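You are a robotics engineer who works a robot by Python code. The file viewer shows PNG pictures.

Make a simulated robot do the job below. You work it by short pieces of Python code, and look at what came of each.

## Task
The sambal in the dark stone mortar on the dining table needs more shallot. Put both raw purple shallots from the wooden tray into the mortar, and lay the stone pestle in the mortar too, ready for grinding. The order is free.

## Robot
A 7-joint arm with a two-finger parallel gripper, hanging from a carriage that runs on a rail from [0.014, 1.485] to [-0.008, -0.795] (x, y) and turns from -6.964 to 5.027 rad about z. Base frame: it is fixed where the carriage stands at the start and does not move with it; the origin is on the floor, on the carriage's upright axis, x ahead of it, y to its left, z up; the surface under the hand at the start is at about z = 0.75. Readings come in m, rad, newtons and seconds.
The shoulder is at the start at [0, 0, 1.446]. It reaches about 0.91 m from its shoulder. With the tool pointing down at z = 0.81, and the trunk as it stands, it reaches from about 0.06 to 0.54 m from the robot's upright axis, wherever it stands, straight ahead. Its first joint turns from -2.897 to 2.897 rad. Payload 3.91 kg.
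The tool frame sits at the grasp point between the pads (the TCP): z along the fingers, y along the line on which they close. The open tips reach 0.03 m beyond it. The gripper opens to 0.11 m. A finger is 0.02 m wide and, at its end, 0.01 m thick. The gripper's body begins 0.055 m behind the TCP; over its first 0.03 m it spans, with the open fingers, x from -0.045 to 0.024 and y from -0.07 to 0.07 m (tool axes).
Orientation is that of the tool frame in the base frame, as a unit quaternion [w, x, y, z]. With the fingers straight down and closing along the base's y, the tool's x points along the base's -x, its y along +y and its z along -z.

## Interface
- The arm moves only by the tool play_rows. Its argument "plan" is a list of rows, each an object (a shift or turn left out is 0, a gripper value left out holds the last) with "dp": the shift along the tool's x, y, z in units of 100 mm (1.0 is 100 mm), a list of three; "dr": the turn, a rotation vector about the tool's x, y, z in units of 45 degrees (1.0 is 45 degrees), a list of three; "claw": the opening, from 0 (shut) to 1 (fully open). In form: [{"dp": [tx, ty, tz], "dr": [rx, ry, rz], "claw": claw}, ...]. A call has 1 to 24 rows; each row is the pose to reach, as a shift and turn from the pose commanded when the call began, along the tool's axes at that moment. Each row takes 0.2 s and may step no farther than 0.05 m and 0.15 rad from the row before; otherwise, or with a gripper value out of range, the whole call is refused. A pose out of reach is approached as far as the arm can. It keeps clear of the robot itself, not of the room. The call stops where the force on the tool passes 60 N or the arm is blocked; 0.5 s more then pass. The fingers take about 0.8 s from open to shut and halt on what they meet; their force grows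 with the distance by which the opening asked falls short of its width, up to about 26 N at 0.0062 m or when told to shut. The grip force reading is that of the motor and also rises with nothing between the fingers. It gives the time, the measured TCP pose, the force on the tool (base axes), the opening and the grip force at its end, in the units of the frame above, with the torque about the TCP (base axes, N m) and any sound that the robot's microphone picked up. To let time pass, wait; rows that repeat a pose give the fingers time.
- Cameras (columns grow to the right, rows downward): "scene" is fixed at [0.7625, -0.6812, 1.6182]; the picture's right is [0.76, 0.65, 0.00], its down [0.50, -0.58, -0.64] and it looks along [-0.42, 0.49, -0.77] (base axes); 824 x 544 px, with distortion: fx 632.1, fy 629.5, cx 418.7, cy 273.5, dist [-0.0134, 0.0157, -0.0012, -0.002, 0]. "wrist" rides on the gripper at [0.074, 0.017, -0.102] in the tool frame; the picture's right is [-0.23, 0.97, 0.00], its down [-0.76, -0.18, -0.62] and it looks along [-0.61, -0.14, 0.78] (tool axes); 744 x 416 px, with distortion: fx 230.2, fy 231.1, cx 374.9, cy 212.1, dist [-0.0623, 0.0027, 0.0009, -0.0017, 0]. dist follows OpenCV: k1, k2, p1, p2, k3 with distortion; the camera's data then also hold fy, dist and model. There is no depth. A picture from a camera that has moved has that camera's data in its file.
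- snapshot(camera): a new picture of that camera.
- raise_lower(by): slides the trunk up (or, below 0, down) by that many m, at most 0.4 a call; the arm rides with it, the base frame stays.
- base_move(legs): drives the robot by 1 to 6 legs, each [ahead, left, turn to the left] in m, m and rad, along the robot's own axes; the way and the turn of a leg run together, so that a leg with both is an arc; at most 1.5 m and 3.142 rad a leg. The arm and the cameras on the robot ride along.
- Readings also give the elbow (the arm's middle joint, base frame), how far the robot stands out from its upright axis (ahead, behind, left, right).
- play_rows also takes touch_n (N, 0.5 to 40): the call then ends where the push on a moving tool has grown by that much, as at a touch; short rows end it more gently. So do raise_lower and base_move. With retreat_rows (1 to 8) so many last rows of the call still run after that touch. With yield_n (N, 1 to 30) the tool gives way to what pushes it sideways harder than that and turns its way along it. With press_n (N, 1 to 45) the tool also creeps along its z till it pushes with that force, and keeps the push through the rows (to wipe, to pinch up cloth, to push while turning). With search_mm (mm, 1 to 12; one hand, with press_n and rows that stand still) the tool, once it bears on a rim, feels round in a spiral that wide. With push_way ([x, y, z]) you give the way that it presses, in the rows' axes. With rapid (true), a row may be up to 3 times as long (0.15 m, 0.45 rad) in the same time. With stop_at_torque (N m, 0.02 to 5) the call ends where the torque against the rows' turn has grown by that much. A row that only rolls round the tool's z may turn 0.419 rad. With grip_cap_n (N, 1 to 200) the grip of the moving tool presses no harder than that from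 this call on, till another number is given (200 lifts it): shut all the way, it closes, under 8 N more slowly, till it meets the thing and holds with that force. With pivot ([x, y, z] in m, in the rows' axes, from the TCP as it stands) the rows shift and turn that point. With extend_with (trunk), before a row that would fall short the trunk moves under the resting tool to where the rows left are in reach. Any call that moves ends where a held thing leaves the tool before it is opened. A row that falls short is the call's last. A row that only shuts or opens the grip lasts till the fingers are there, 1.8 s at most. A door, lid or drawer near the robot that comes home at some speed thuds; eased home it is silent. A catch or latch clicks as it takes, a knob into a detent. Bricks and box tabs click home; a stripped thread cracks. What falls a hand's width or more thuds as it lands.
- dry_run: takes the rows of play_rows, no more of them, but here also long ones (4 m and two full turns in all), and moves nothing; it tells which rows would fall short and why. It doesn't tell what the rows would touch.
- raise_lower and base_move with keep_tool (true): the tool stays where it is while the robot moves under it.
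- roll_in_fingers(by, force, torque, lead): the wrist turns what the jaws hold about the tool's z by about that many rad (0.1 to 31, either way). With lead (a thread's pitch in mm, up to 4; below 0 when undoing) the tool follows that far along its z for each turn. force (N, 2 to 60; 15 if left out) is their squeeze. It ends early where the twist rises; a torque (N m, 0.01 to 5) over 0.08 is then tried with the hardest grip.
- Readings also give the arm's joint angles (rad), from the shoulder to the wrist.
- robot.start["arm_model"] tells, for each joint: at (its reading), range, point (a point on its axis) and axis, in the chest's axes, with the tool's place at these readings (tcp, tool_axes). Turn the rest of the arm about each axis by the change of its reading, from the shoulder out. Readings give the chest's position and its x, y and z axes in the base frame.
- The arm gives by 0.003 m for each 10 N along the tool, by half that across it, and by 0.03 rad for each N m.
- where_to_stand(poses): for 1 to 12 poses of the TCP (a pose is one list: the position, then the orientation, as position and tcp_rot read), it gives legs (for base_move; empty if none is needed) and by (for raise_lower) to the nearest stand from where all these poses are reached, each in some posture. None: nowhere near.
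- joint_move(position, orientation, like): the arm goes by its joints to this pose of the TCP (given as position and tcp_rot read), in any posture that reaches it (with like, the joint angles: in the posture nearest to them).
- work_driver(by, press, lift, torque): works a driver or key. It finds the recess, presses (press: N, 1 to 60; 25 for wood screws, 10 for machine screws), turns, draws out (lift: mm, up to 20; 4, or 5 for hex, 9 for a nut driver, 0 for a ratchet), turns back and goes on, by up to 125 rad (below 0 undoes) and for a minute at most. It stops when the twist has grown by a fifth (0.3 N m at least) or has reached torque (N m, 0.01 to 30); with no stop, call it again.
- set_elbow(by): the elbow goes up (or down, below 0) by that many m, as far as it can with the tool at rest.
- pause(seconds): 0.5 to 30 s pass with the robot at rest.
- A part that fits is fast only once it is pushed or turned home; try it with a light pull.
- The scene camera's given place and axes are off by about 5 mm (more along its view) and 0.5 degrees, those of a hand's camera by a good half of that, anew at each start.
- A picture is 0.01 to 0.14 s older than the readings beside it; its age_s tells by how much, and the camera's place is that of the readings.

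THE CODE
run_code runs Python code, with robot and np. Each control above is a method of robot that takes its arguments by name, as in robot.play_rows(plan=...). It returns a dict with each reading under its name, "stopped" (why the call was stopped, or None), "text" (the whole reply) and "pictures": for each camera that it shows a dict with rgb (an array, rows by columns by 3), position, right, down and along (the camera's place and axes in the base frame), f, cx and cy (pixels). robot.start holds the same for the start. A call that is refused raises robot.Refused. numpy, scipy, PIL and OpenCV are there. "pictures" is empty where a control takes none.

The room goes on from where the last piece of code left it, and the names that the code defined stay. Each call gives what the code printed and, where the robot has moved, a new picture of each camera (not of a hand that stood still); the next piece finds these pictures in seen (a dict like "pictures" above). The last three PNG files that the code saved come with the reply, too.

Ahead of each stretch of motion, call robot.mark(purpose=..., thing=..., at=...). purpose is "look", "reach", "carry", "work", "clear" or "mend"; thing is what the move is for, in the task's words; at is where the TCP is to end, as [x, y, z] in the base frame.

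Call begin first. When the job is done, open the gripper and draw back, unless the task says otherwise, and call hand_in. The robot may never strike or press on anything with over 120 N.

Request:
begin()

```text
The code runs in /workdir/runs/start0.
clock: 0.0
position: [0.3781, -0.3397, 1.0478]
tcp_rot: [0.0, 0.0, 1.0, 0.001]
ft_force: [-0.5, -0.5, 0.4]
wrist_torque: [-0.03, 0.02, 0.01]
gripper_width: 0.1102
finger_force: 0.0
joint angles: [0.466, 0.447, 0.358, 1.592, -0.168, -2.009, -0.864]
elbow: [0.1612, -0.0937, 1.1396]
trunk travel left (down, up): [-0.368, 0.212]
robot x, y, heading: [0.0004, 0.0008, 0.003]
stands out: [0.432, 0.095, 0.095, 0.41]
chest position: [-0.0009, -0.0009, 1.4462]
chest axes: [[1.0, 0.0, 0.0], [0.0, 1.0, 0.0], [0.0, 0.0, 1.0]]
at 0 s; pictures: scene, wrist
```

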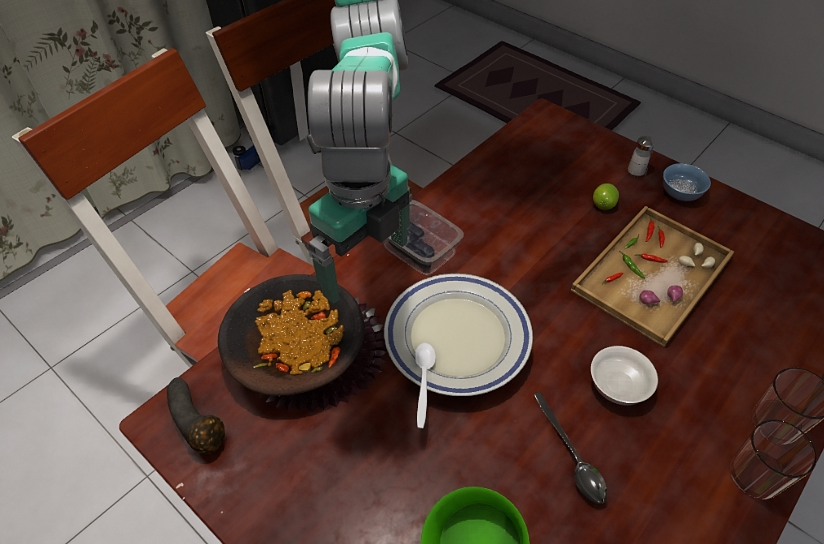

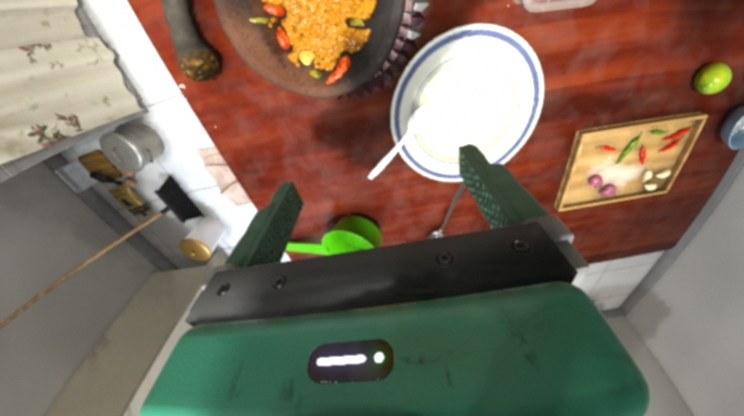

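```python
import cv2, numpy as np
from PIL import Image
from scipy.spatial.transform import Rotation as R
S=robot.start
print(S.keys())
for k,p in S['pictures'].items():
    print(k,{a:b for a,b in p.items() if a!='rgb'})
print(S['arm_model'])
def crop(p,x0,y0,x1,y1,s,name):
    im=p['rgb'][y0:y1,x0:x1]
    im=cv2.resize(im,None,fx=s,fy=s,interpolation=cv2.INTER_CUBIC)
    Image.fromarray(im).save(name)
sc=S['pictures']['scene']; wr=S['pictures']['wrist']
crop(sc,150,250,410,470,4,'a.png')
crop(sc,560,190,750,360,5,'b.png')
crop(wr,130,0,450,130,4,'c.png')
```

```text
dict_keys(['stopped', 'text', 'clock', 'position', 'tcp_rot', 'ft_force', 'wrist_torque', 'gripper_width', 'finger_force', 'joint angles', 'elbow', 'trunk travel left (down, up)', 'robot x, y, heading', 'stands out', 'chest position', 'chest axes', 'pictures', 'arm_model'])
scene {'position': array([ 0.7625, -0.6812,  1.6182]), 'right': array([0.7625, 0.647 , 0.    ]), 'down': array([ 0.4958, -0.5844, -0.6424]), 'along': array([-0.4156,  0.4898, -0.7664]), 'f': 632.1, 'cx': 418.7, 'cy': 273.5, 'fy': 629.5, 'dist': array([-0.0134,  0.0157, -0.0012, -0.002 ,  0.    ]), 'model': 'radial', 'age_s': 0.103}
wrist {'position': array([ 0.3041, -0.3237,  1.1506]), 'right': array([ 2.284e-01,  9.736e-01, -1.000e-04]), 'down': array([ 0.7614, -0.1785,  0.6232]), 'along': array([ 0.6067, -0.1424, -0.782 ]), 'f': 230.2, 'cx': 374.9, 'cy': 212.1, 'fy': 231.1, 'dist': array([-0.0623,  0.0027,  0.0009, -0.0017,  0.    ]), 'model': 'radial', 'age_s': 0.03}
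{'at': [0.4667, 0.44733, 0.35779, 1.59226, -0.1679, -2.00905, -0.86359], 'range': [[-2.86234, 2.86234], [-1.15192, 2.16421], [-2.56563, 2.56563], [0.03491, 2.56563], [-2.86234, 2.86234], [-2.00713, 2.00713], [-3.00197, 3.00197]], 'point': [[0.0, 0.0, 0.1028], [0.0, 0.0, 0.0], [0.0412, -0.0208, -0.0962], [0.1598, -0.0952, -0.3054], [0.2396, -0.1789, -0.2921], [0.3773, -0.3401, -0.1927], [0.3773, -0.3401, -0.2627]], 'axis': [[0.0, 0.0, -1.0], [-0.4499, -0.8931, 0.0], [0.3863, -0.1946, -0.9016], [-0.7034, -0.6945, -0.1515], [0.5882, -0.6884, 0.4244], [-0.7602, -0.6497, -0.0001], [0.0001, 0.0001, -1.0]], 'slides': [False, False, False, False, False, False, False], 'tcp': [0.3773, -0.3401, -0.3977], 'tool_axes': [[-1.0, 0.0, -0.0001], [0.0, 1.0, 0.0001], [0.0001, 0.0001, -1.0]]}
at 0 s; pictures: a.png, b.png, c.png
```

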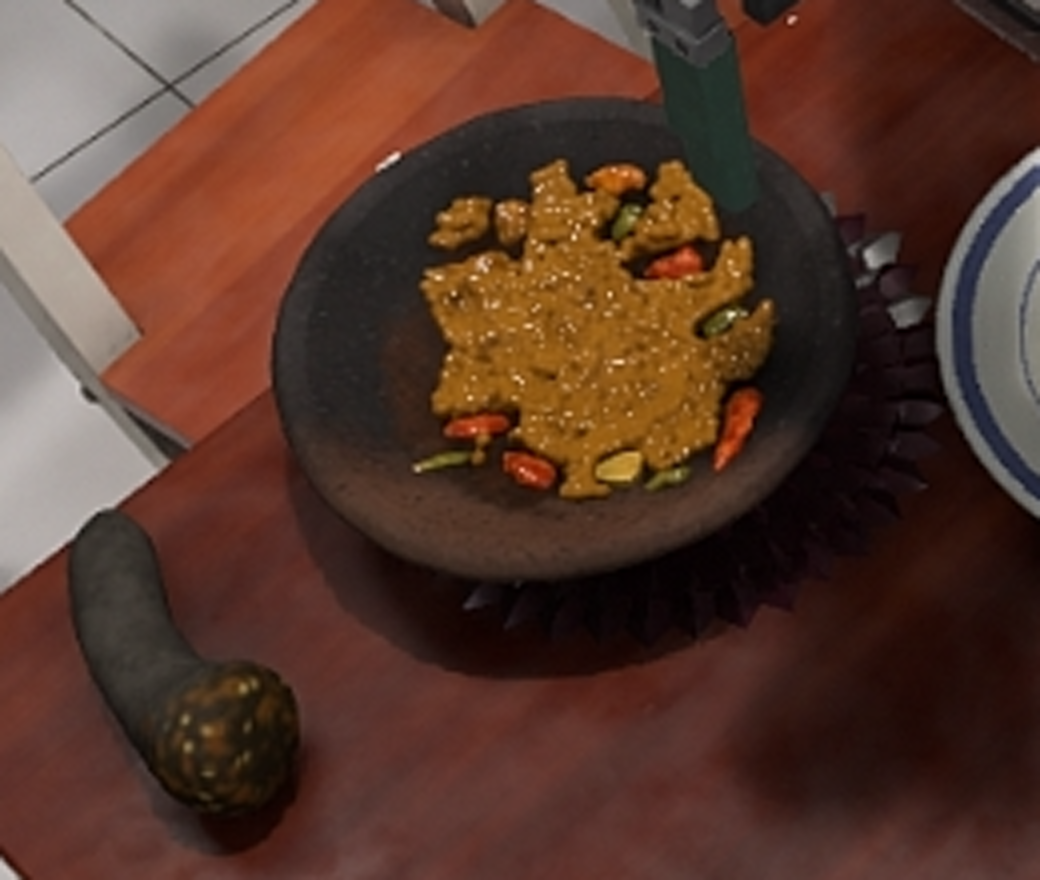

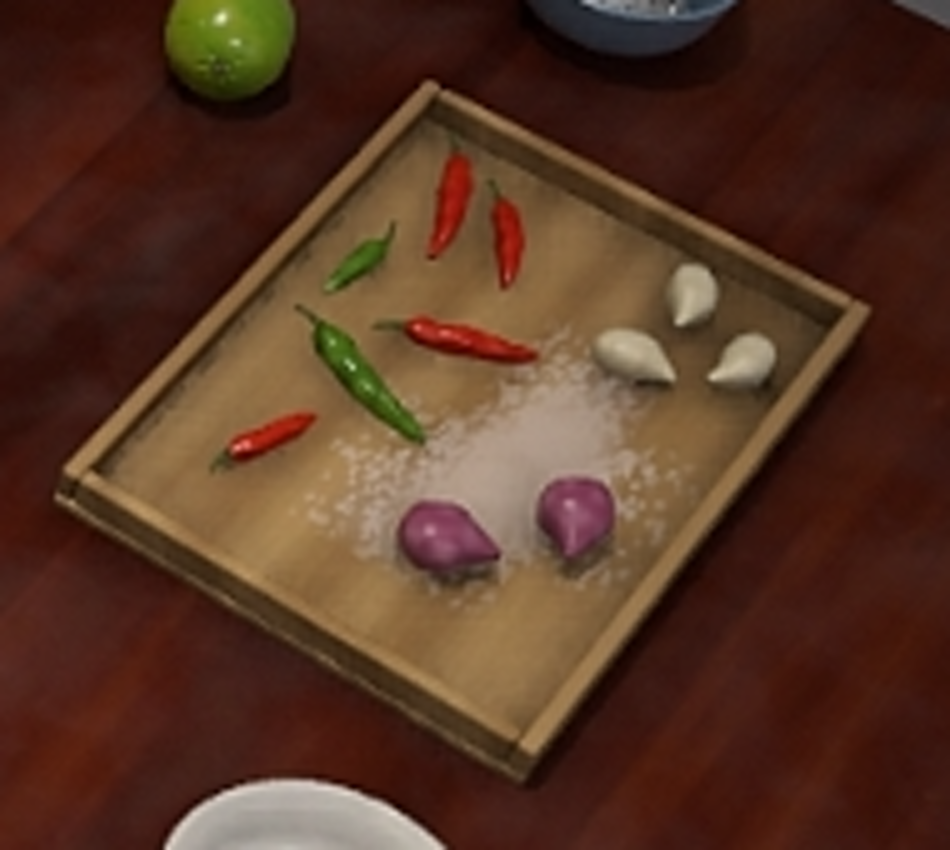

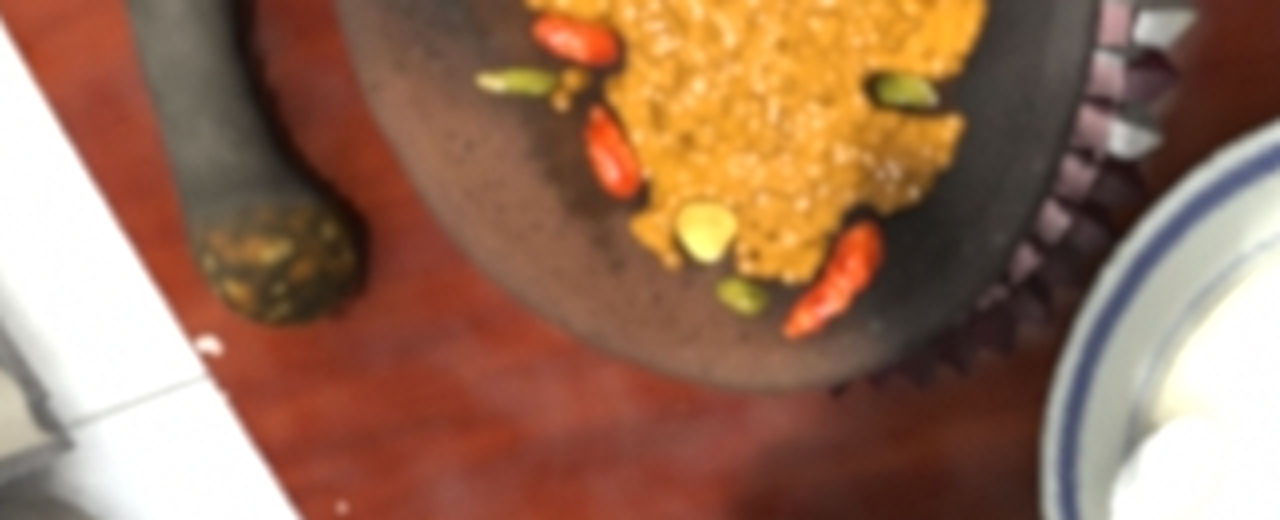

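```python
def KD(p): return np.array([[p['f'],0,p['cx']],[0,p['fy'],p['cy']],[0,0,1]]),np.array(p['dist'],float)
def Rc(p): return np.stack([p['right'],p['down'],p['along']],1)
def ray(p,u,v):
    K,D=KD(p)
    x=cv2.undistortPointsIter(np.array([[[u,v]]],float),K,D,None,None,(3,100,1e-9))[0,0]
    d=Rc(p)@np.array([x[0],x[1],1]); return np.array(p['position']),d/np.linalg.norm(d)
def onz(p,u,v,z):
    o,d=ray(p,u,v); return o+d*(z-o[2])/d[2]
def proj(p,P):
    P=np.atleast_2d(P).astype(float); K,D=KD(p)
    c=(P-p['position'])@Rc(p)
    return cv2.projectPoints(c.reshape(-1,1,3),np.zeros(3),np.zeros(3),K,D)[0].reshape(-1,2)
def tri(*obs):
    A=np.zeros((3,3));b=np.zeros(3);rs=[ray(*o) for o in obs]
    for o,d in rs:
        M=np.eye(3)-np.outer(d,d);A+=M;b+=M@o
    X=np.linalg.solve(A,b)
    return X.round(4),[round(float(np.linalg.norm(np.cross(X-o,d))),4) for o,d in rs]
def ortho(p,x0,x1,y0,y1,z,res=0.0004,grid=0.02):
    # picture: right=+y, down=+x
    xs=np.arange(x0,x1,res);ys=np.arange(y0,y1,res)
    X,Y=np.meshgrid(xs,ys,indexing='ij')
    uv=proj(p,np.stack([X.ravel(),Y.ravel(),np.full(X.size,z)],1)).reshape(X.shape+(2,)).astype(np.float32)
    im=cv2.remap(p['rgb'],uv[...,0],uv[...,1],cv2.INTER_CUBIC).copy()
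    ov=im.copy()
    for x in np.arange(np.ceil(x0/grid)*grid,x1,grid):
        r=int((x-x0)/res);cv2.line(ov,(0,r),(im.shape[1],r),(0,255,255),1)
    for y in np.arange(np.ceil(y0/grid)*grid,y1,grid):
        c=int((y-y0)/res);cv2.line(ov,(c,0),(c,im.shape[0]),(0,255,255),1)
    im=cv2.addWeighted(im,0.75,ov,0.25,0)
    for x in np.arange(np.ceil(x0/grid)*grid,x1,grid):
        cv2.putText(im,'%.2f'%x,(2,int((x-x0)/res)-2),0,0.4,(255,255,0),1)
    for y in np.arange(np.ceil(y0/grid)*grid,y1,grid):
        cv2.putText(im,'%.2f'%y,(int((y-y0)/res)+1,12),0,0.35,(255,255,0),1)
    return im
def A(u,v): return (sc,150+(u+.5)/4-.5,250+(v+.5)/4-.5)
def B(u,v): return (sc,560+(u+.5)/5-.5,190+(v+.5)/5-.5)
def C(u,v): return (wr,130+(u+.5)/4-.5,(v+.5)/4-.5)
print('yellow',tri(A(618,466),C(706,230)))
print('green',tri(A(722,321),C(903,91)))
print('red',tri(A(529,469),C(612,153)))
print('red2',tri(A(478,427),C(576,40)))
print('red3',tri(A(738,425),C(835,280)))
print('pestle head',tri(A(225,735),C(281,250)))
print('crumb',tri((sc,180,486),C(208,346)))
print('sh1',tri(B(438,535),(wr,595,181)))
print('sh2',tri(B(577,511),(wr,608,190)))
print('lime',tri((sc,606,197),(wr,712,79)))
print('spoon',tri((sc,421,427),(wr,370,178)))
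Image.fromarray(ortho(sc,0.05,0.75,-0.75,0.45,0.755,0.001,0.05)).save('a.png')
Image.fromarray(ortho(wr,0.05,0.75,-0.75,0.45,0.755,0.001,0.05)).save('b.png')
crop(wr,540,100,720,220,6,'c.png')
```

```text
yellow (array([ 0.3075, -0.4124,  0.8064]), [0.0022, 0.0022])
green (array([ 0.288 , -0.3408,  0.8041]), [0.0032, 0.0032])
red (array([ 0.2806, -0.4336,  0.8028]), [0.0024, 0.0024])
red2 (array([ 0.2508, -0.4327,  0.8007]), [0.0021, 0.0021])
red3 (array([ 0.3315, -0.3746,  0.8132]), [0.0037, 0.0037])
pestle head (array([ 0.2708, -0.5701,  0.7806]), [0.0003, 0.0003])
crumb (array([ 0.2898, -0.6397,  0.7521]), [0.0009, 0.0009])
sh1 (array([0.6324, 0.0767, 0.7607]), [0.0038, 0.0038])
sh2 (array([0.6644, 0.1176, 0.7603]), [0.004, 0.004])
lime (array([0.4529, 0.2548, 0.7587]), [0.0032, 0.0032])
spoon (array([ 0.5024, -0.3752,  0.8006]), [0.0039, 0.0039])
at 0 s; pictures: a.png, b.png, c.png
```

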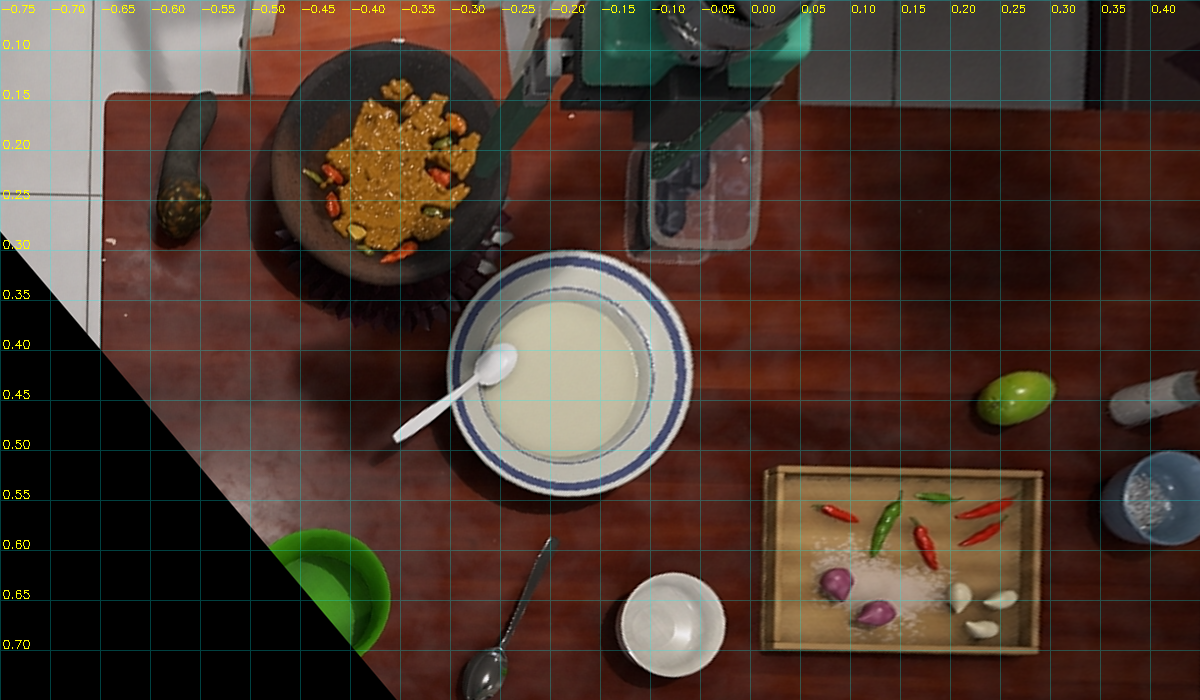

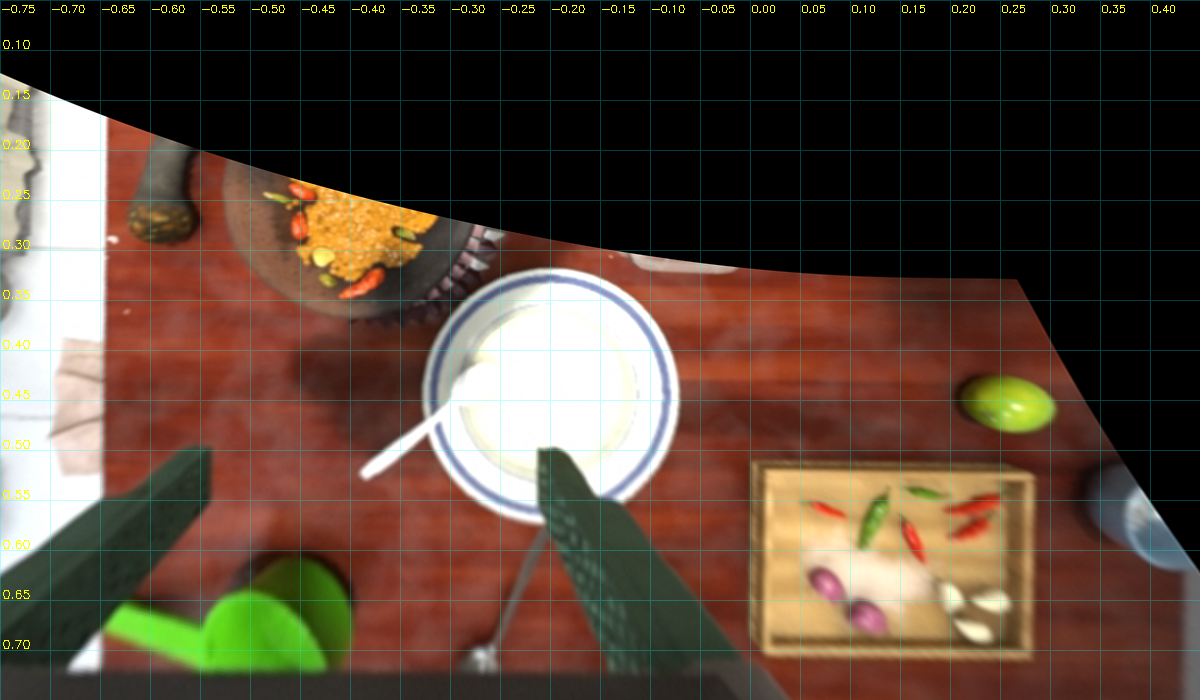

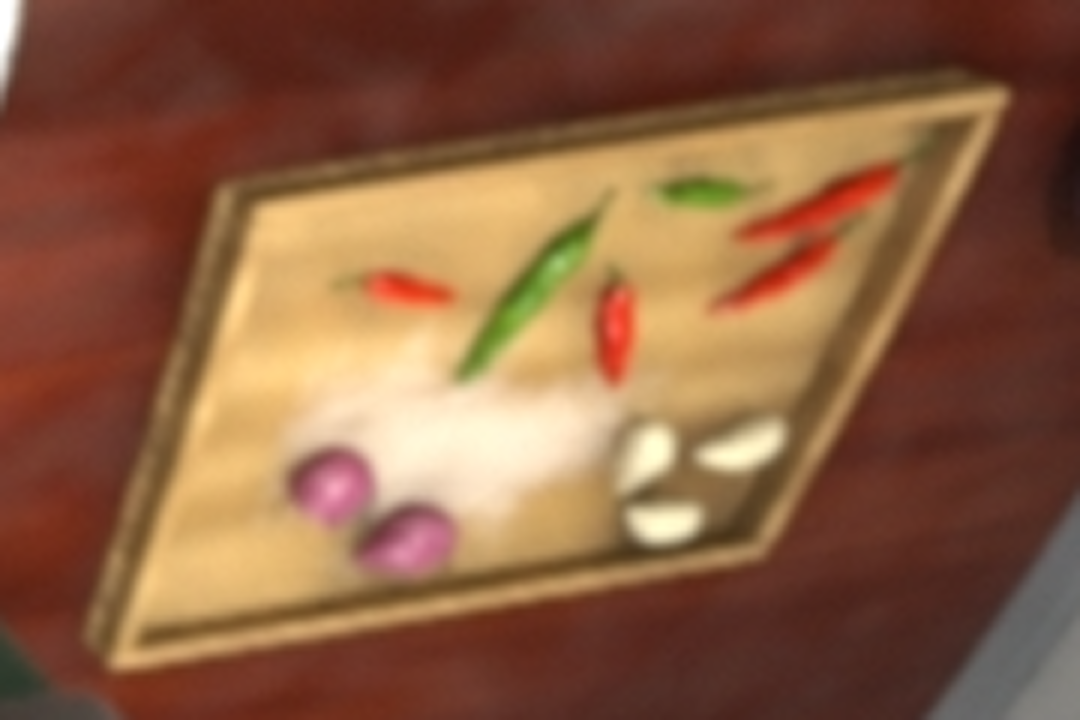

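```python
from scipy.optimize import least_squares
rimS=[A(272,360),A(290,285),A(340,205),A(420,138),A(500,108),A(600,96),A(790,168),A(840,235),A(858,310),A(845,390),A(790,480),A(700,545),A(600,575),A(520,580),A(420,560),A(330,500),A(285,425)]
rimW=[C(337,20),C(368,110),C(430,210),C(520,300),C(640,368),C(760,392),C(870,372),C(980,300),C(1050,190),C(1088,70)]
def fitc(obs,z=None):
    def f(q):
        zz=q[3] if z is None else z
        return [np.linalg.norm(onz(*o,zz)[:2]-q[:2])-q[2] for o in obs]
    r=least_squares(f,[0.25,-0.39,0.11,0.82]);return r.x.round(4),np.abs(r.fun).max().round(4)
print(fitc(rimS+rimW))
for z in (0.80,0.81,0.82): print(z,fitc(rimS,z),fitc(rimW,z))
print('tips',tri(B(499,553),(wr,540+335/6,100+525/6)),tri(B(570,556),(wr,540+358/6,100+555/6)))
for n,o in dict(s1=B(434,535),t1=B(499,553),s2=B(577,510),t2=B(570,556)).items(): print(n,onz(*o,0.77).round(4))
for uv in [(22,133),(163,52),(213,31)]:
    print([onz(sc,*uv,z).round(3) for z in (0.9,1.0)])
Image.fromarray(np.hstack([ortho(sc,0.12,0.34,-0.66,-0.48,0.772),ortho(wr,0.12,0.34,-0.66,-0.48,0.772)])).save('a.png')
Image.fromarray(np.hstack([ortho(sc,0.12,0.38,-0.52,-0.26,0.803),ortho(wr,0.12,0.38,-0.52,-0.26,0.803)])).save('b.png')
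R0=R.from_quat([0,1,0,0])
def ori(yaw=0,lean=0,ldir=0):
    # yaw about base z (deg); lean: fingertips lean toward heading ldir
    a=np.radians(ldir); ax=np.array([np.sin(a),-np.cos(a),0])
    return R.from_rotvec(ax*np.radians(lean))*R.from_euler('z',yaw,degrees=True)*R0
def q(r): x=r.as_quat(); return [float(x[3]),float(x[0]),float(x[1]),float(x[2])]
print(ori(0,15,0).apply([0,0,1]))
for l in (0,10,15,20):
    print(l,robot.where_to_stand(poses=[[0.635,0.075,0.79]+q(ori(0,l,0)),[0.665,0.115,0.79]+q(ori(-45,l,-45)),[0.25,-0.39,0.83]+q(ori()),[0.23,-0.57,0.785]+q(ori())])['text'])
print(robot.where_to_stand(poses=[[0.25,-0.39,0.83]+q(ori()),[0.23,-0.57,0.785]+q(ori(-15))])['text'])
```

```text
(array([ 0.2493, -0.3836,  0.1118,  0.8144]), np.float64(0.0076))
0.8 (array([ 0.2417, -0.3757,  0.1149,  0.82  ]), np.float64(0.0034)) (array([ 0.2464, -0.3907,  0.114 ,  0.82  ]), np.float64(0.0016))
0.81 (array([ 0.2481, -0.3794,  0.1135,  0.82  ]), np.float64(0.0033)) (array([ 0.248 , -0.3888,  0.1107,  0.82  ]), np.float64(0.0015))
0.82 (array([ 0.2545, -0.3832,  0.1121,  0.82  ]), np.float64(0.0033)) (array([ 0.2497, -0.3869,  0.1075,  0.82  ]), np.float64(0.0015))
tips (array([0.6517, 0.0855, 0.759 ]), [0.0031, 0.0031]) (array([0.6707, 0.1028, 0.756 ]), [0.0031, 0.0031])
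s1 [0.632  0.0725 0.77  ]
t1 [0.6526 0.0798 0.77  ]
s2 [0.6645 0.1143 0.77  ]
t2 [0.6716 0.0942 0.77  ]
[array([-0.394, -0.434,  0.9  ]), array([-0.233, -0.468,  1.   ])]
[array([-0.431, -0.105,  0.9  ]), array([-0.264, -0.185,  1.   ])]
[array([-0.419,  0.017,  0.9  ]), array([-0.255, -0.08 ,  1.   ])]
[ 0.25881905  0.         -0.96592583]
0 legs: None
by: None
10 legs: None
by: None
15 legs: []
by: -0.3
20 legs: []
by: -0.3
legs: [[-0.0008, -0.0843, 0.0]]
by: -0.3
at 0 s; pictures: scene, wrist, a.png, b.png
```

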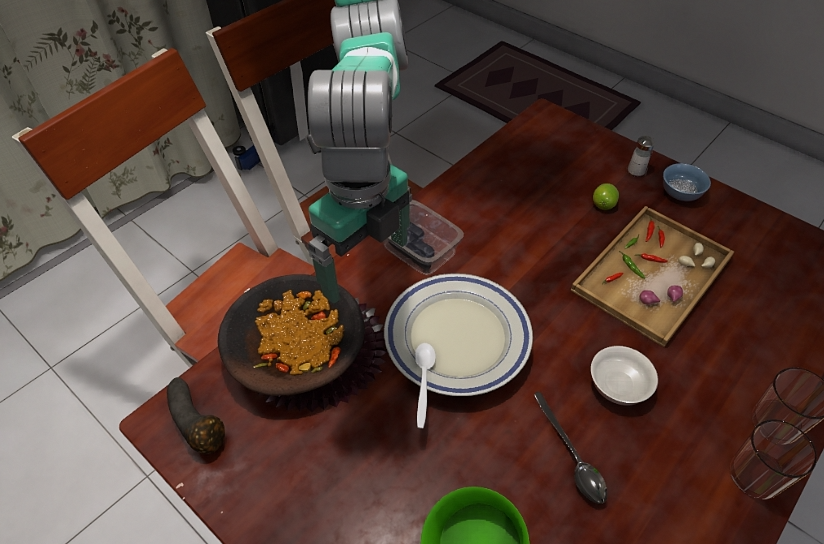

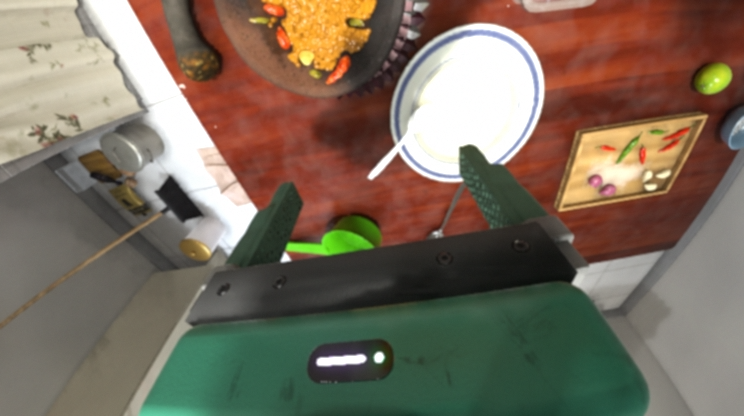

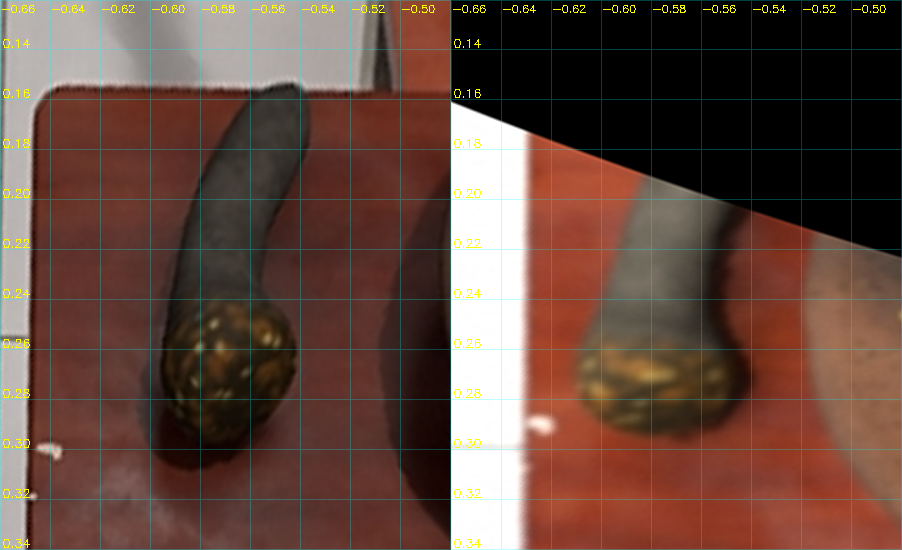

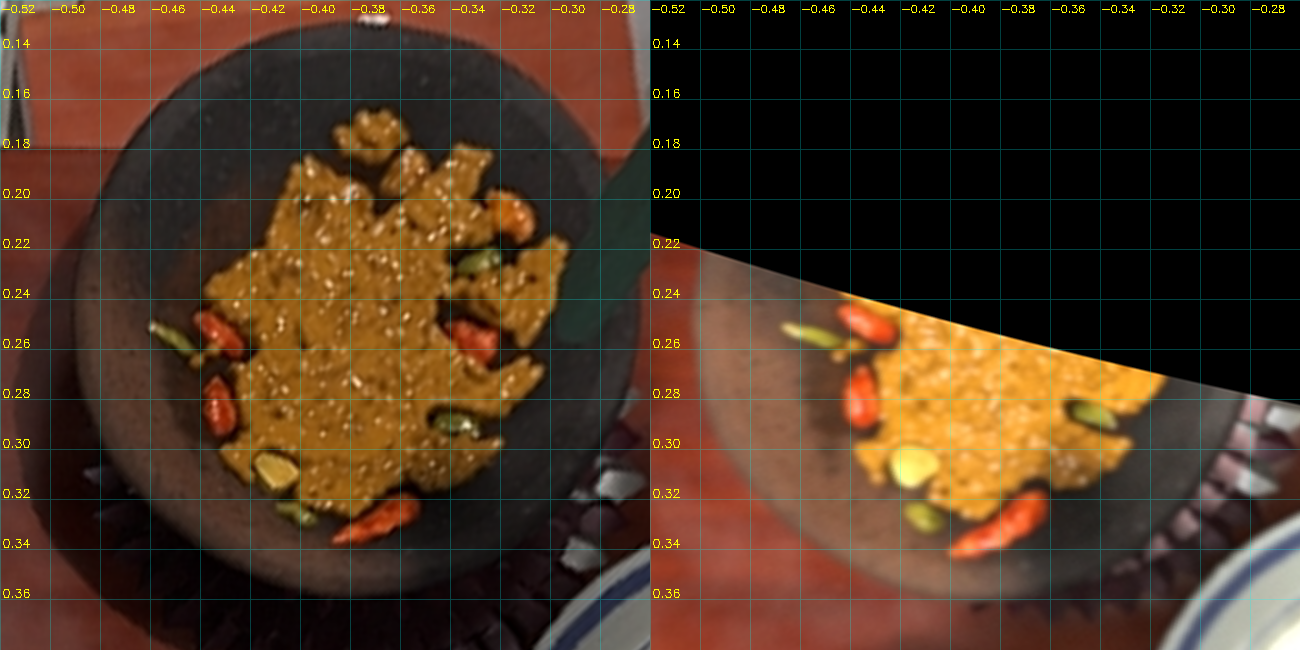

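```python
M=S['arm_model']; at=np.array(M['at']); rng=np.array(M['range']); PT=np.array(M['point']); AX=np.array(M['axis'])
def fk(j):
    Rr=np.eye(3);t=np.zeros(3);pts=[]
    for i in range(7):
        pts.append(Rr@PT[i]+t)
        Ri=R.from_rotvec(AX[i]/np.linalg.norm(AX[i])*(j[i]-at[i])).as_matrix()
        t=Rr@(PT[i]-Ri@PT[i])+t;Rr=Rr@Ri
    return Rr@np.array(M['tcp'])+t,Rr@np.array(M['tool_axes']).T,np.array(pts)
print(fk(np.zeros(7))[2].round(3))
for e in (0.035,0.2,0.3,0.4,0.5,0.6,0.8,1.0):
    j=at.copy();j[3]=e;print(e,np.linalg.norm(fk(j)[2][5]).round(4))
def ik(P,Ro,chest,j3,j0=None):
    j0=at.copy() if j0 is None else np.array(j0)
    def f(j):
        p,r,_=fk(j);return np.r_[p+chest-P,0.3*R.from_matrix(r@Ro.as_matrix().T).as_rotvec(),0.002*(j[2]-j3)]
    r=least_squares(f,np.clip(j0,rng[:,0]+1e-3,rng[:,1]-1e-3),bounds=(rng[:,0],rng[:,1]))
    return r.x.round(2),(fk(r.x)[2][3]+chest).round(3),np.linalg.norm(r.fun[:6]).round(4)
for dz in (-0.2,-0.25,-0.3):
    ch=np.array([0,0,1.446+dz]);print(dz)
    for n,P,Ro in [('pestle',[0.235,-0.572,0.785],ori(-10)),('mortar',[0.25,-0.385,0.83],ori()),('above',[0.25,-0.385,0.92],ori()),('mid',[0.45,-0.15,0.92],ori()),('s1',[0.635,0.075,0.79],ori(15)),('s2',[0.665,0.113,0.79],ori(-45,8,0))]:
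        print(' ',n,ik(np.array(P),Ro,ch,0.36),ik(np.array(P),Ro,ch,1.3))
cmdP=np.array(S['position']);cmdR=R.from_quat(np.roll(S['tcp_rot'],-1))
def row(P,Ro,claw=None):
    d={'dp':(cmdR.inv().apply(np.array(P)-cmdP)*10).tolist(),'dr':((cmdR.inv()*Ro).as_rotvec()/(np.pi/4)).tolist()}
    if claw is not None:d['claw']=float(claw)
    return d
for dz in (0.2,0.25,0.3):
  for l in (0,8,15):
    print(dz,l,robot.dry_run(plan=[row([0.665,0.113,0.79+dz],ori(-45,l,0))])['text'])
```

```text
[[ 0.     0.     0.103]
 [ 0.     0.     0.   ]
 [-0.    -0.    -0.107]
 [ 0.038  0.    -0.356]
 [ 0.     0.    -0.466]
 [ 0.     0.    -0.7  ]
 [ 0.    -0.    -0.77 ]]
0.035 0.7012
0.2 0.704
0.3 0.7033
0.4 0.7009
0.5 0.6968
0.6 0.6909
0.8 0.6739
1.0 0.6503
-0.2
  pestle (array([ 1.03,  0.78,  0.36,  0.84, -0.25, -1.59, -1.12]), array([ 0.131, -0.243,  1.019]), np.float64(0.0)) (array([ 0.75,  1.03,  1.3 ,  0.84, -0.99, -1.4 , -1.39]), array([ 0.202, -0.237,  1.07 ]), np.float64(0.0))
  mortar (array([ 0.4 ,  0.35,  0.74,  1.75, -0.26, -2.01, -1.22]), array([ 0.128, -0.081,  0.922]), np.float64(0.0001)) (array([ 0.06,  0.61,  1.3 ,  1.75, -0.62, -1.88, -1.52]), array([ 0.21 , -0.049,  0.961]), np.float64(0.0))
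  above (array([ 0.1 ,  0.78,  1.25,  1.88, -0.83, -2.01, -1.67]), array([ 0.254, -0.061,  1.002]), np.float64(0.0)) (array([ 0.08,  0.83,  1.3 ,  1.88, -0.88, -1.97, -1.7 ]), array([ 0.265, -0.058,  1.012]), np.float64(0.0))
  mid (array([-0.52,  0.78,  1.2 ,  1.82, -0.81, -2.01, -0.96]), array([0.243, 0.099, 1.003]), np.float64(0.0)) (array([-0.56,  0.87,  1.3 ,  1.82, -0.91, -1.93, -1.03]), array([0.255, 0.118, 1.024]), np.float64(0.0))
  s1 (array([-0.24,  0.89,  0.36,  0.65, -0.28, -1.52, -0.24]), array([0.293, 0.058, 1.05 ]), np.float64(0.0)) (array([-0.45,  1.09,  1.3 ,  0.65, -1.07, -1.34, -0.46]), array([0.303, 0.107, 1.09 ]), np.float64(0.0))
  s2 (array([-0.28,  0.94,  0.36,  0.55, -0.3 , -1.32,  0.88]), array([0.3  , 0.072, 1.066]), np.float64(0.0)) (array([-0.45,  1.11,  1.3 ,  0.55, -1.09, -1.17,  0.69]), array([0.306, 0.109, 1.097]), np.float64(0.0))
-0.25
  pestle (array([ 1.01,  0.79,  0.36,  0.99, -0.26, -1.74, -1.13]), array([ 0.137, -0.241,  0.969]), np.float64(0.0)) (array([ 0.69,  1.07,  1.3 ,  0.99, -1.01, -1.5 , -1.45]), array([ 0.222, -0.229,  1.034]), np.float64(0.0))
  mortar (array([ 0.12,  0.63,  1.18,  1.83, -0.64, -2.01, -1.53]), array([ 0.215, -0.061,  0.917]), np.float64(0.0)) (array([ 0.07,  0.72,  1.3 ,  1.83, -0.75, -1.94, -1.61]), array([ 0.239, -0.053,  0.936]), np.float64(0.0))
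  above (array([ 0.1 ,  0.95,  1.27,  1.91, -1.03, -2.01, -1.79]), array([ 0.29 , -0.066,  0.997]), np.float64(0.0)) (array([ 0.09,  0.98,  1.3 ,  1.91, -1.05, -1.98, -1.81]), array([ 0.296, -0.063,  1.005]), np.float64(0.0))
  mid (array([-0.53,  0.94,  1.23,  1.86, -1.  , -2.01, -1.09]), array([0.273, 0.119, 0.998]), np.float64(0.0)) (array([-0.56,  1.01,  1.3 ,  1.86, -1.07, -1.95, -1.13]), array([0.279, 0.131, 1.015]), np.float64(0.0))
  s1 (array([-0.27,  0.88,  0.36,  0.84, -0.28, -1.67, -0.26]), array([0.289, 0.065, 0.995]), np.float64(0.0)) (array([-0.53,  1.12,  1.3 ,  0.84, -1.06, -1.46, -0.53]), array([0.298, 0.134, 1.051]), np.float64(0.0))
  s2 (array([-0.31,  0.91,  0.36,  0.76, -0.29, -1.5 ,  0.85]), array([0.292, 0.08 , 1.006]), np.float64(0.0)) (array([-0.56,  1.14,  1.3 ,  0.76, -1.06, -1.3 ,  0.6 ]), array([0.297, 0.142, 1.057]), np.float64(0.0))
-0.3
  pestle (array([ 0.99,  0.81,  0.36,  1.09, -0.27, -1.86, -1.15]), array([ 0.143, -0.244,  0.927]), np.float64(0.0)) (array([ 0.65,  1.13,  1.3 ,  1.09, -1.06, -1.59, -1.5 ]), array([ 0.238, -0.226,  1.003]), np.float64(0.0))
  mortar (array([ 0.1 ,  0.82,  1.26,  1.88, -0.87, -2.01, -1.7 ]), array([ 0.263, -0.062,  0.911]), np.float64(0.0)) (array([ 0.08,  0.85,  1.3 ,  1.88, -0.91, -1.98, -1.73]), array([ 0.271, -0.059,  0.92 ]), np.float64(0.0))
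  above (array([ 0.11,  1.09,  1.25,  1.93, -1.19, -2.01, -1.88]), array([ 0.315, -0.072,  0.992]), np.float64(0.0)) (array([ 0.1 ,  1.14,  1.3 ,  1.93, -1.24, -1.95, -1.9 ]), array([ 0.323, -0.067,  1.007]), np.float64(0.0))
  mid (array([-0.53,  1.09,  1.23,  1.87, -1.17, -2.01, -1.18]), array([0.296, 0.13 , 0.993]), np.float64(0.0)) (array([-0.55,  1.16,  1.3 ,  1.87, -1.24, -1.93, -1.21]), array([0.301, 0.142, 1.015]), np.float64(0.0))
  s1 (array([-0.28,  0.9 ,  0.36,  0.95, -0.29, -1.8 , -0.28]), array([0.291, 0.07 , 0.951]), np.float64(0.0)) (array([-0.58,  1.18,  1.3 ,  0.95, -1.1 , -1.55, -0.58]), array([0.298, 0.152, 1.02 ]), np.float64(0.0))
  s2 (array([-0.33,  0.92,  0.36,  0.89, -0.3 , -1.63,  0.83]), array([0.293, 0.086, 0.96 ]), np.float64(0.0)) (array([-0.61,  1.19,  1.3 ,  0.89, -1.08, -1.39,  0.54]), array([0.295, 0.161, 1.024]), np.float64(0.0))
0.2 0 would fall short: row 1 (row 1: the arm is stretched; short by 0.023 m and 0.035 rad; the last pose is in reach with the trunk moved by -0.05 m; with extend_with the robot looks for a place from which the rows are in reach)
0.2 8 every row is in reach
0.2 15 every row is in reach
0.25 0 every row is in reach
0.25 8 every row is in reach
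0.25 15 every row is in reach
0.3 0 every row is in reach
0.3 8 every row is in reach
0.3 15 every row is in reach
at 0 s; pictures: scene, wrist
```

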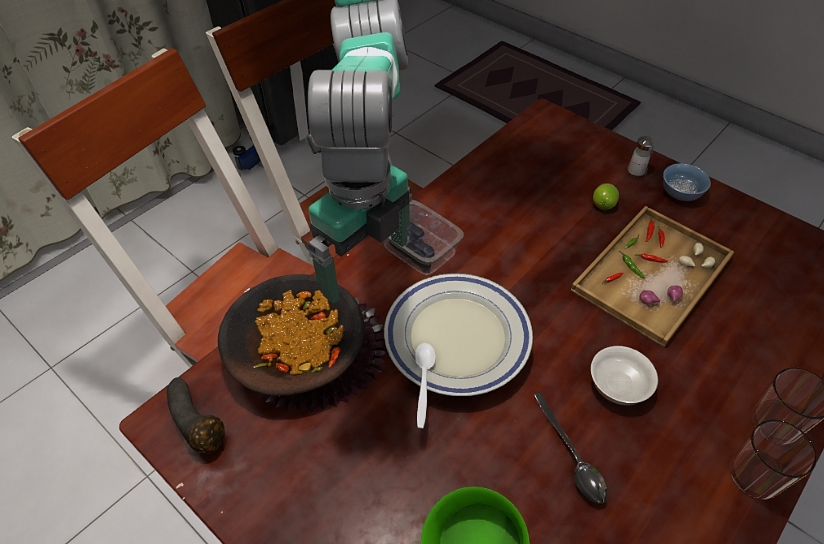

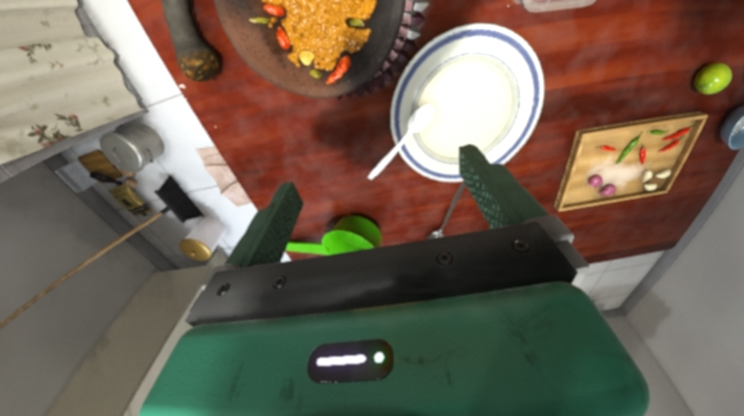

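```python
from scipy.spatial.transform import Slerp
from scipy.interpolate import BSpline
cmdC=1.0
def show(r):
    for k in ('stopped','clock','position','tcp_rot','ft_force','wrist_torque','gripper_width','finger_force','joint angles','elbow','chest position'): print(' ',k,r.get(k))
    for l in r['text'].splitlines():
        if any(w in l.lower() for w in ('sound','heard','thud','click')): print('  >>',l)
def path(pts,Ro=None,claw=None,step=0.04,rwin=(0,1),cwin=(0,1),nmin=3):
    P=np.vstack([cmdP]+[np.array(p,float) for p in pts]);k=min(2,len(P)-1);n=len(P)
    sp=BSpline(np.r_[[0]*k,np.linspace(0,1,n-k+1),[1]*k],P,k)
    c=sp(np.linspace(0,1,400));s=np.r_[0,np.cumsum(np.linalg.norm(np.diff(c,axis=0),axis=1))];L=s[-1]
    Ro=cmdR if Ro is None else Ro;sl=Slerp([0,1],R.concatenate([cmdR,Ro]))
    for N in range(nmin,25):
        v=np.minimum(np.minimum(np.arange(N)+0.7,N-np.arange(N)-0.4),3);f=np.cumsum(v)/v.sum()
        w=np.clip((f-rwin[0])/(rwin[1]-rwin[0]),0,1)
        if L*v.max()/v.sum()<=step and np.diff(np.r_[0,w]).max()*(cmdR.inv()*Ro).magnitude()<=0.14:break
    out=[]
    for fi,wi in zip(f,w):
        p=np.array([np.interp(fi*L,s,c[:,i]) for i in range(3)])
        cl=None if claw is None else cmdC+(claw-cmdC)*np.clip((fi-cwin[0])/(cwin[1]-cwin[0]),0,1)
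        out.append((p,sl(min(wi,1)),cl))
    return out
def play(pl,**kw):
    global cmdP,cmdR,cmdC,last
    r=robot.play_rows(plan=[row(*x) for x in pl],**kw);last=r
    for x in pl:
        if x[2] is not None:cmdC=x[2]
    cmdR=pl[-1][1]
    cmdP=np.array(r['position']) if r['stopped'] else np.array(pl[-1][0])
    show(r);return r
robot.mark(purpose='reach',thing='stone pestle',at=[0.232,-0.573,0.786])
r=play(path([[0.232,-0.573,1.04]],ori(-10),0.65))
V1=robot.snapshot(camera='wrist')['pictures']['wrist']
r=robot.raise_lower(by=-0.17);show(r);cmdP=cmdP+[0,0,-0.17]
Image.fromarray(V1['rgb']).save('a.png')
```

```text
stopped None
  clock 2.5
  position [0.2309, -0.5743, 1.0411]
  tcp_rot [-0.002, 0.088, 0.996, 0.0]
  ft_force [0.6, -0.4, -0.4]
  wrist_torque [-0.01, 0.0, 0.03]
  gripper_width 0.0719
  finger_force 0.1
  joint angles [0.991, 0.794, 0.401, 0.998, -0.29, -1.747, -1.159]
  elbow [0.1423, -0.2407, 1.2219]
  chest position [-0.0009, -0.0009, 1.4462]
  stopped None
  clock 5.0
  position [0.2307, -0.5727, 0.8717]
  tcp_rot [-0.002, 0.088, 0.996, -0.001]
  ft_force [-0.4, -0.3, -0.7]
  wrist_torque [-0.02, 0.02, -0.05]
  gripper_width 0.0719
  finger_force 0.0
  joint angles [0.984, 0.792, 0.412, 1.005, -0.297, -1.747, -1.162]
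  elbow [0.142, -0.2413, 1.0523]
  chest position [-0.0004, 0.0001, 1.2775]
at 5 s; pictures: scene, wrist, a.png
```

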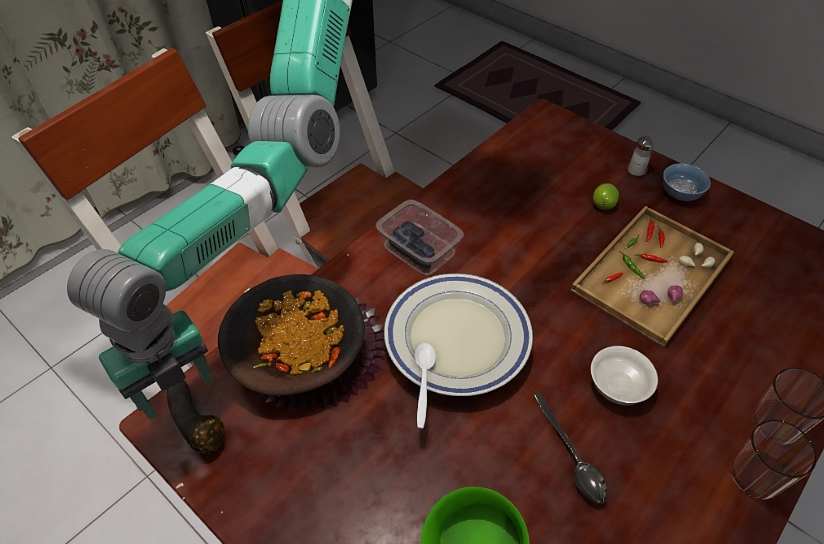

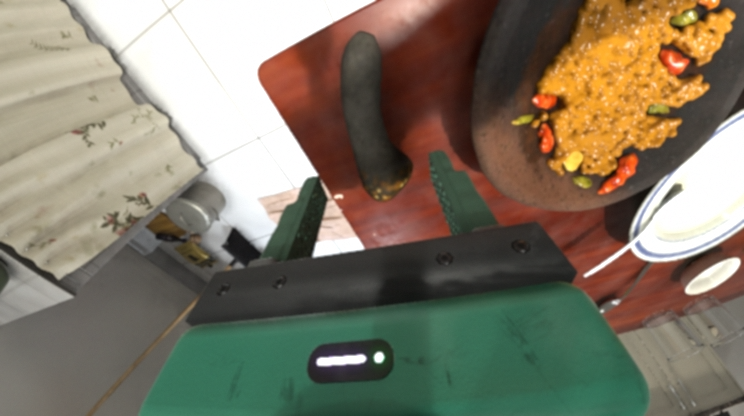

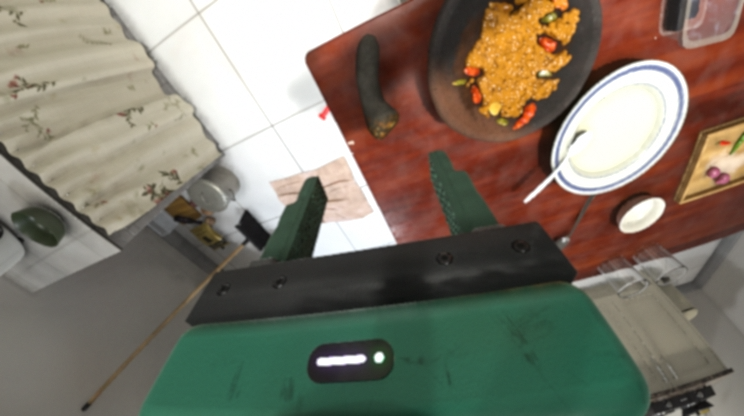

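```python
V2=seen['wrist'];sc2=seen['scene']
print('crumb',tri((V2,338.5,196.5),(V1,351,143),C(208,346),(sc,180,486)))
print('yellow',tri((V2,573,161),(V1,494,109),C(706,230),A(618,466)))
print('redmid',tri((V2,675,62),(V1,547,44),A(675,265)))
print('green',tri((V2,685,18),(V1,549,18),A(626,220)))
Image.fromarray(np.hstack([ortho(p,0.12,0.34,-0.66,-0.48,0.77) for p in (V1,V2)])).save('a.png')
Image.fromarray(np.hstack([ortho(p,0.12,0.38,-0.52,-0.26,0.795,0.0005) for p in (sc2,V1,V2)])).save('b.png')
im=cv2.resize(V2['rgb'][100:280,250:520],None,fx=4,fy=4,interpolation=cv2.INTER_CUBIC)
Pm=np.array(r['position']);Rm=R.from_quat(np.roll(r['tcp_rot'],-1))
for sy in (-1,1):
  for sx in (-0.01,0,0.01):
    for zz in (0,0.03):
      u,v=proj(V2,Pm+Rm.apply([sx,sy*0.036,zz]))[0];cv2.circle(im,(int((u-250+.5)*4),int((v-100+.5)*4)),3,(255,255,0),-1)
Image.fromarray(im).save('c.png')
print(robot.dry_run(plan=[row([0.23,-0.573,0.785],ori(-10))])['text'])
```

```text
crumb (array([ 0.2889, -0.6427,  0.7506]), [0.002, 0.0024, 0.0008, 0.0036])
yellow (array([ 0.3065, -0.4153,  0.7992]), [0.0021, 0.0039, 0.0008, 0.0063])
redmid (array([ 0.2514, -0.3323,  0.7908]), [0.0016, 0.0049, 0.0062])
green (array([ 0.2212, -0.3299,  0.792 ]), [0.002, 0.0044, 0.0064])
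every row is in reach
at 5 s; pictures: scene, wrist, a.png, b.png, c.png
```

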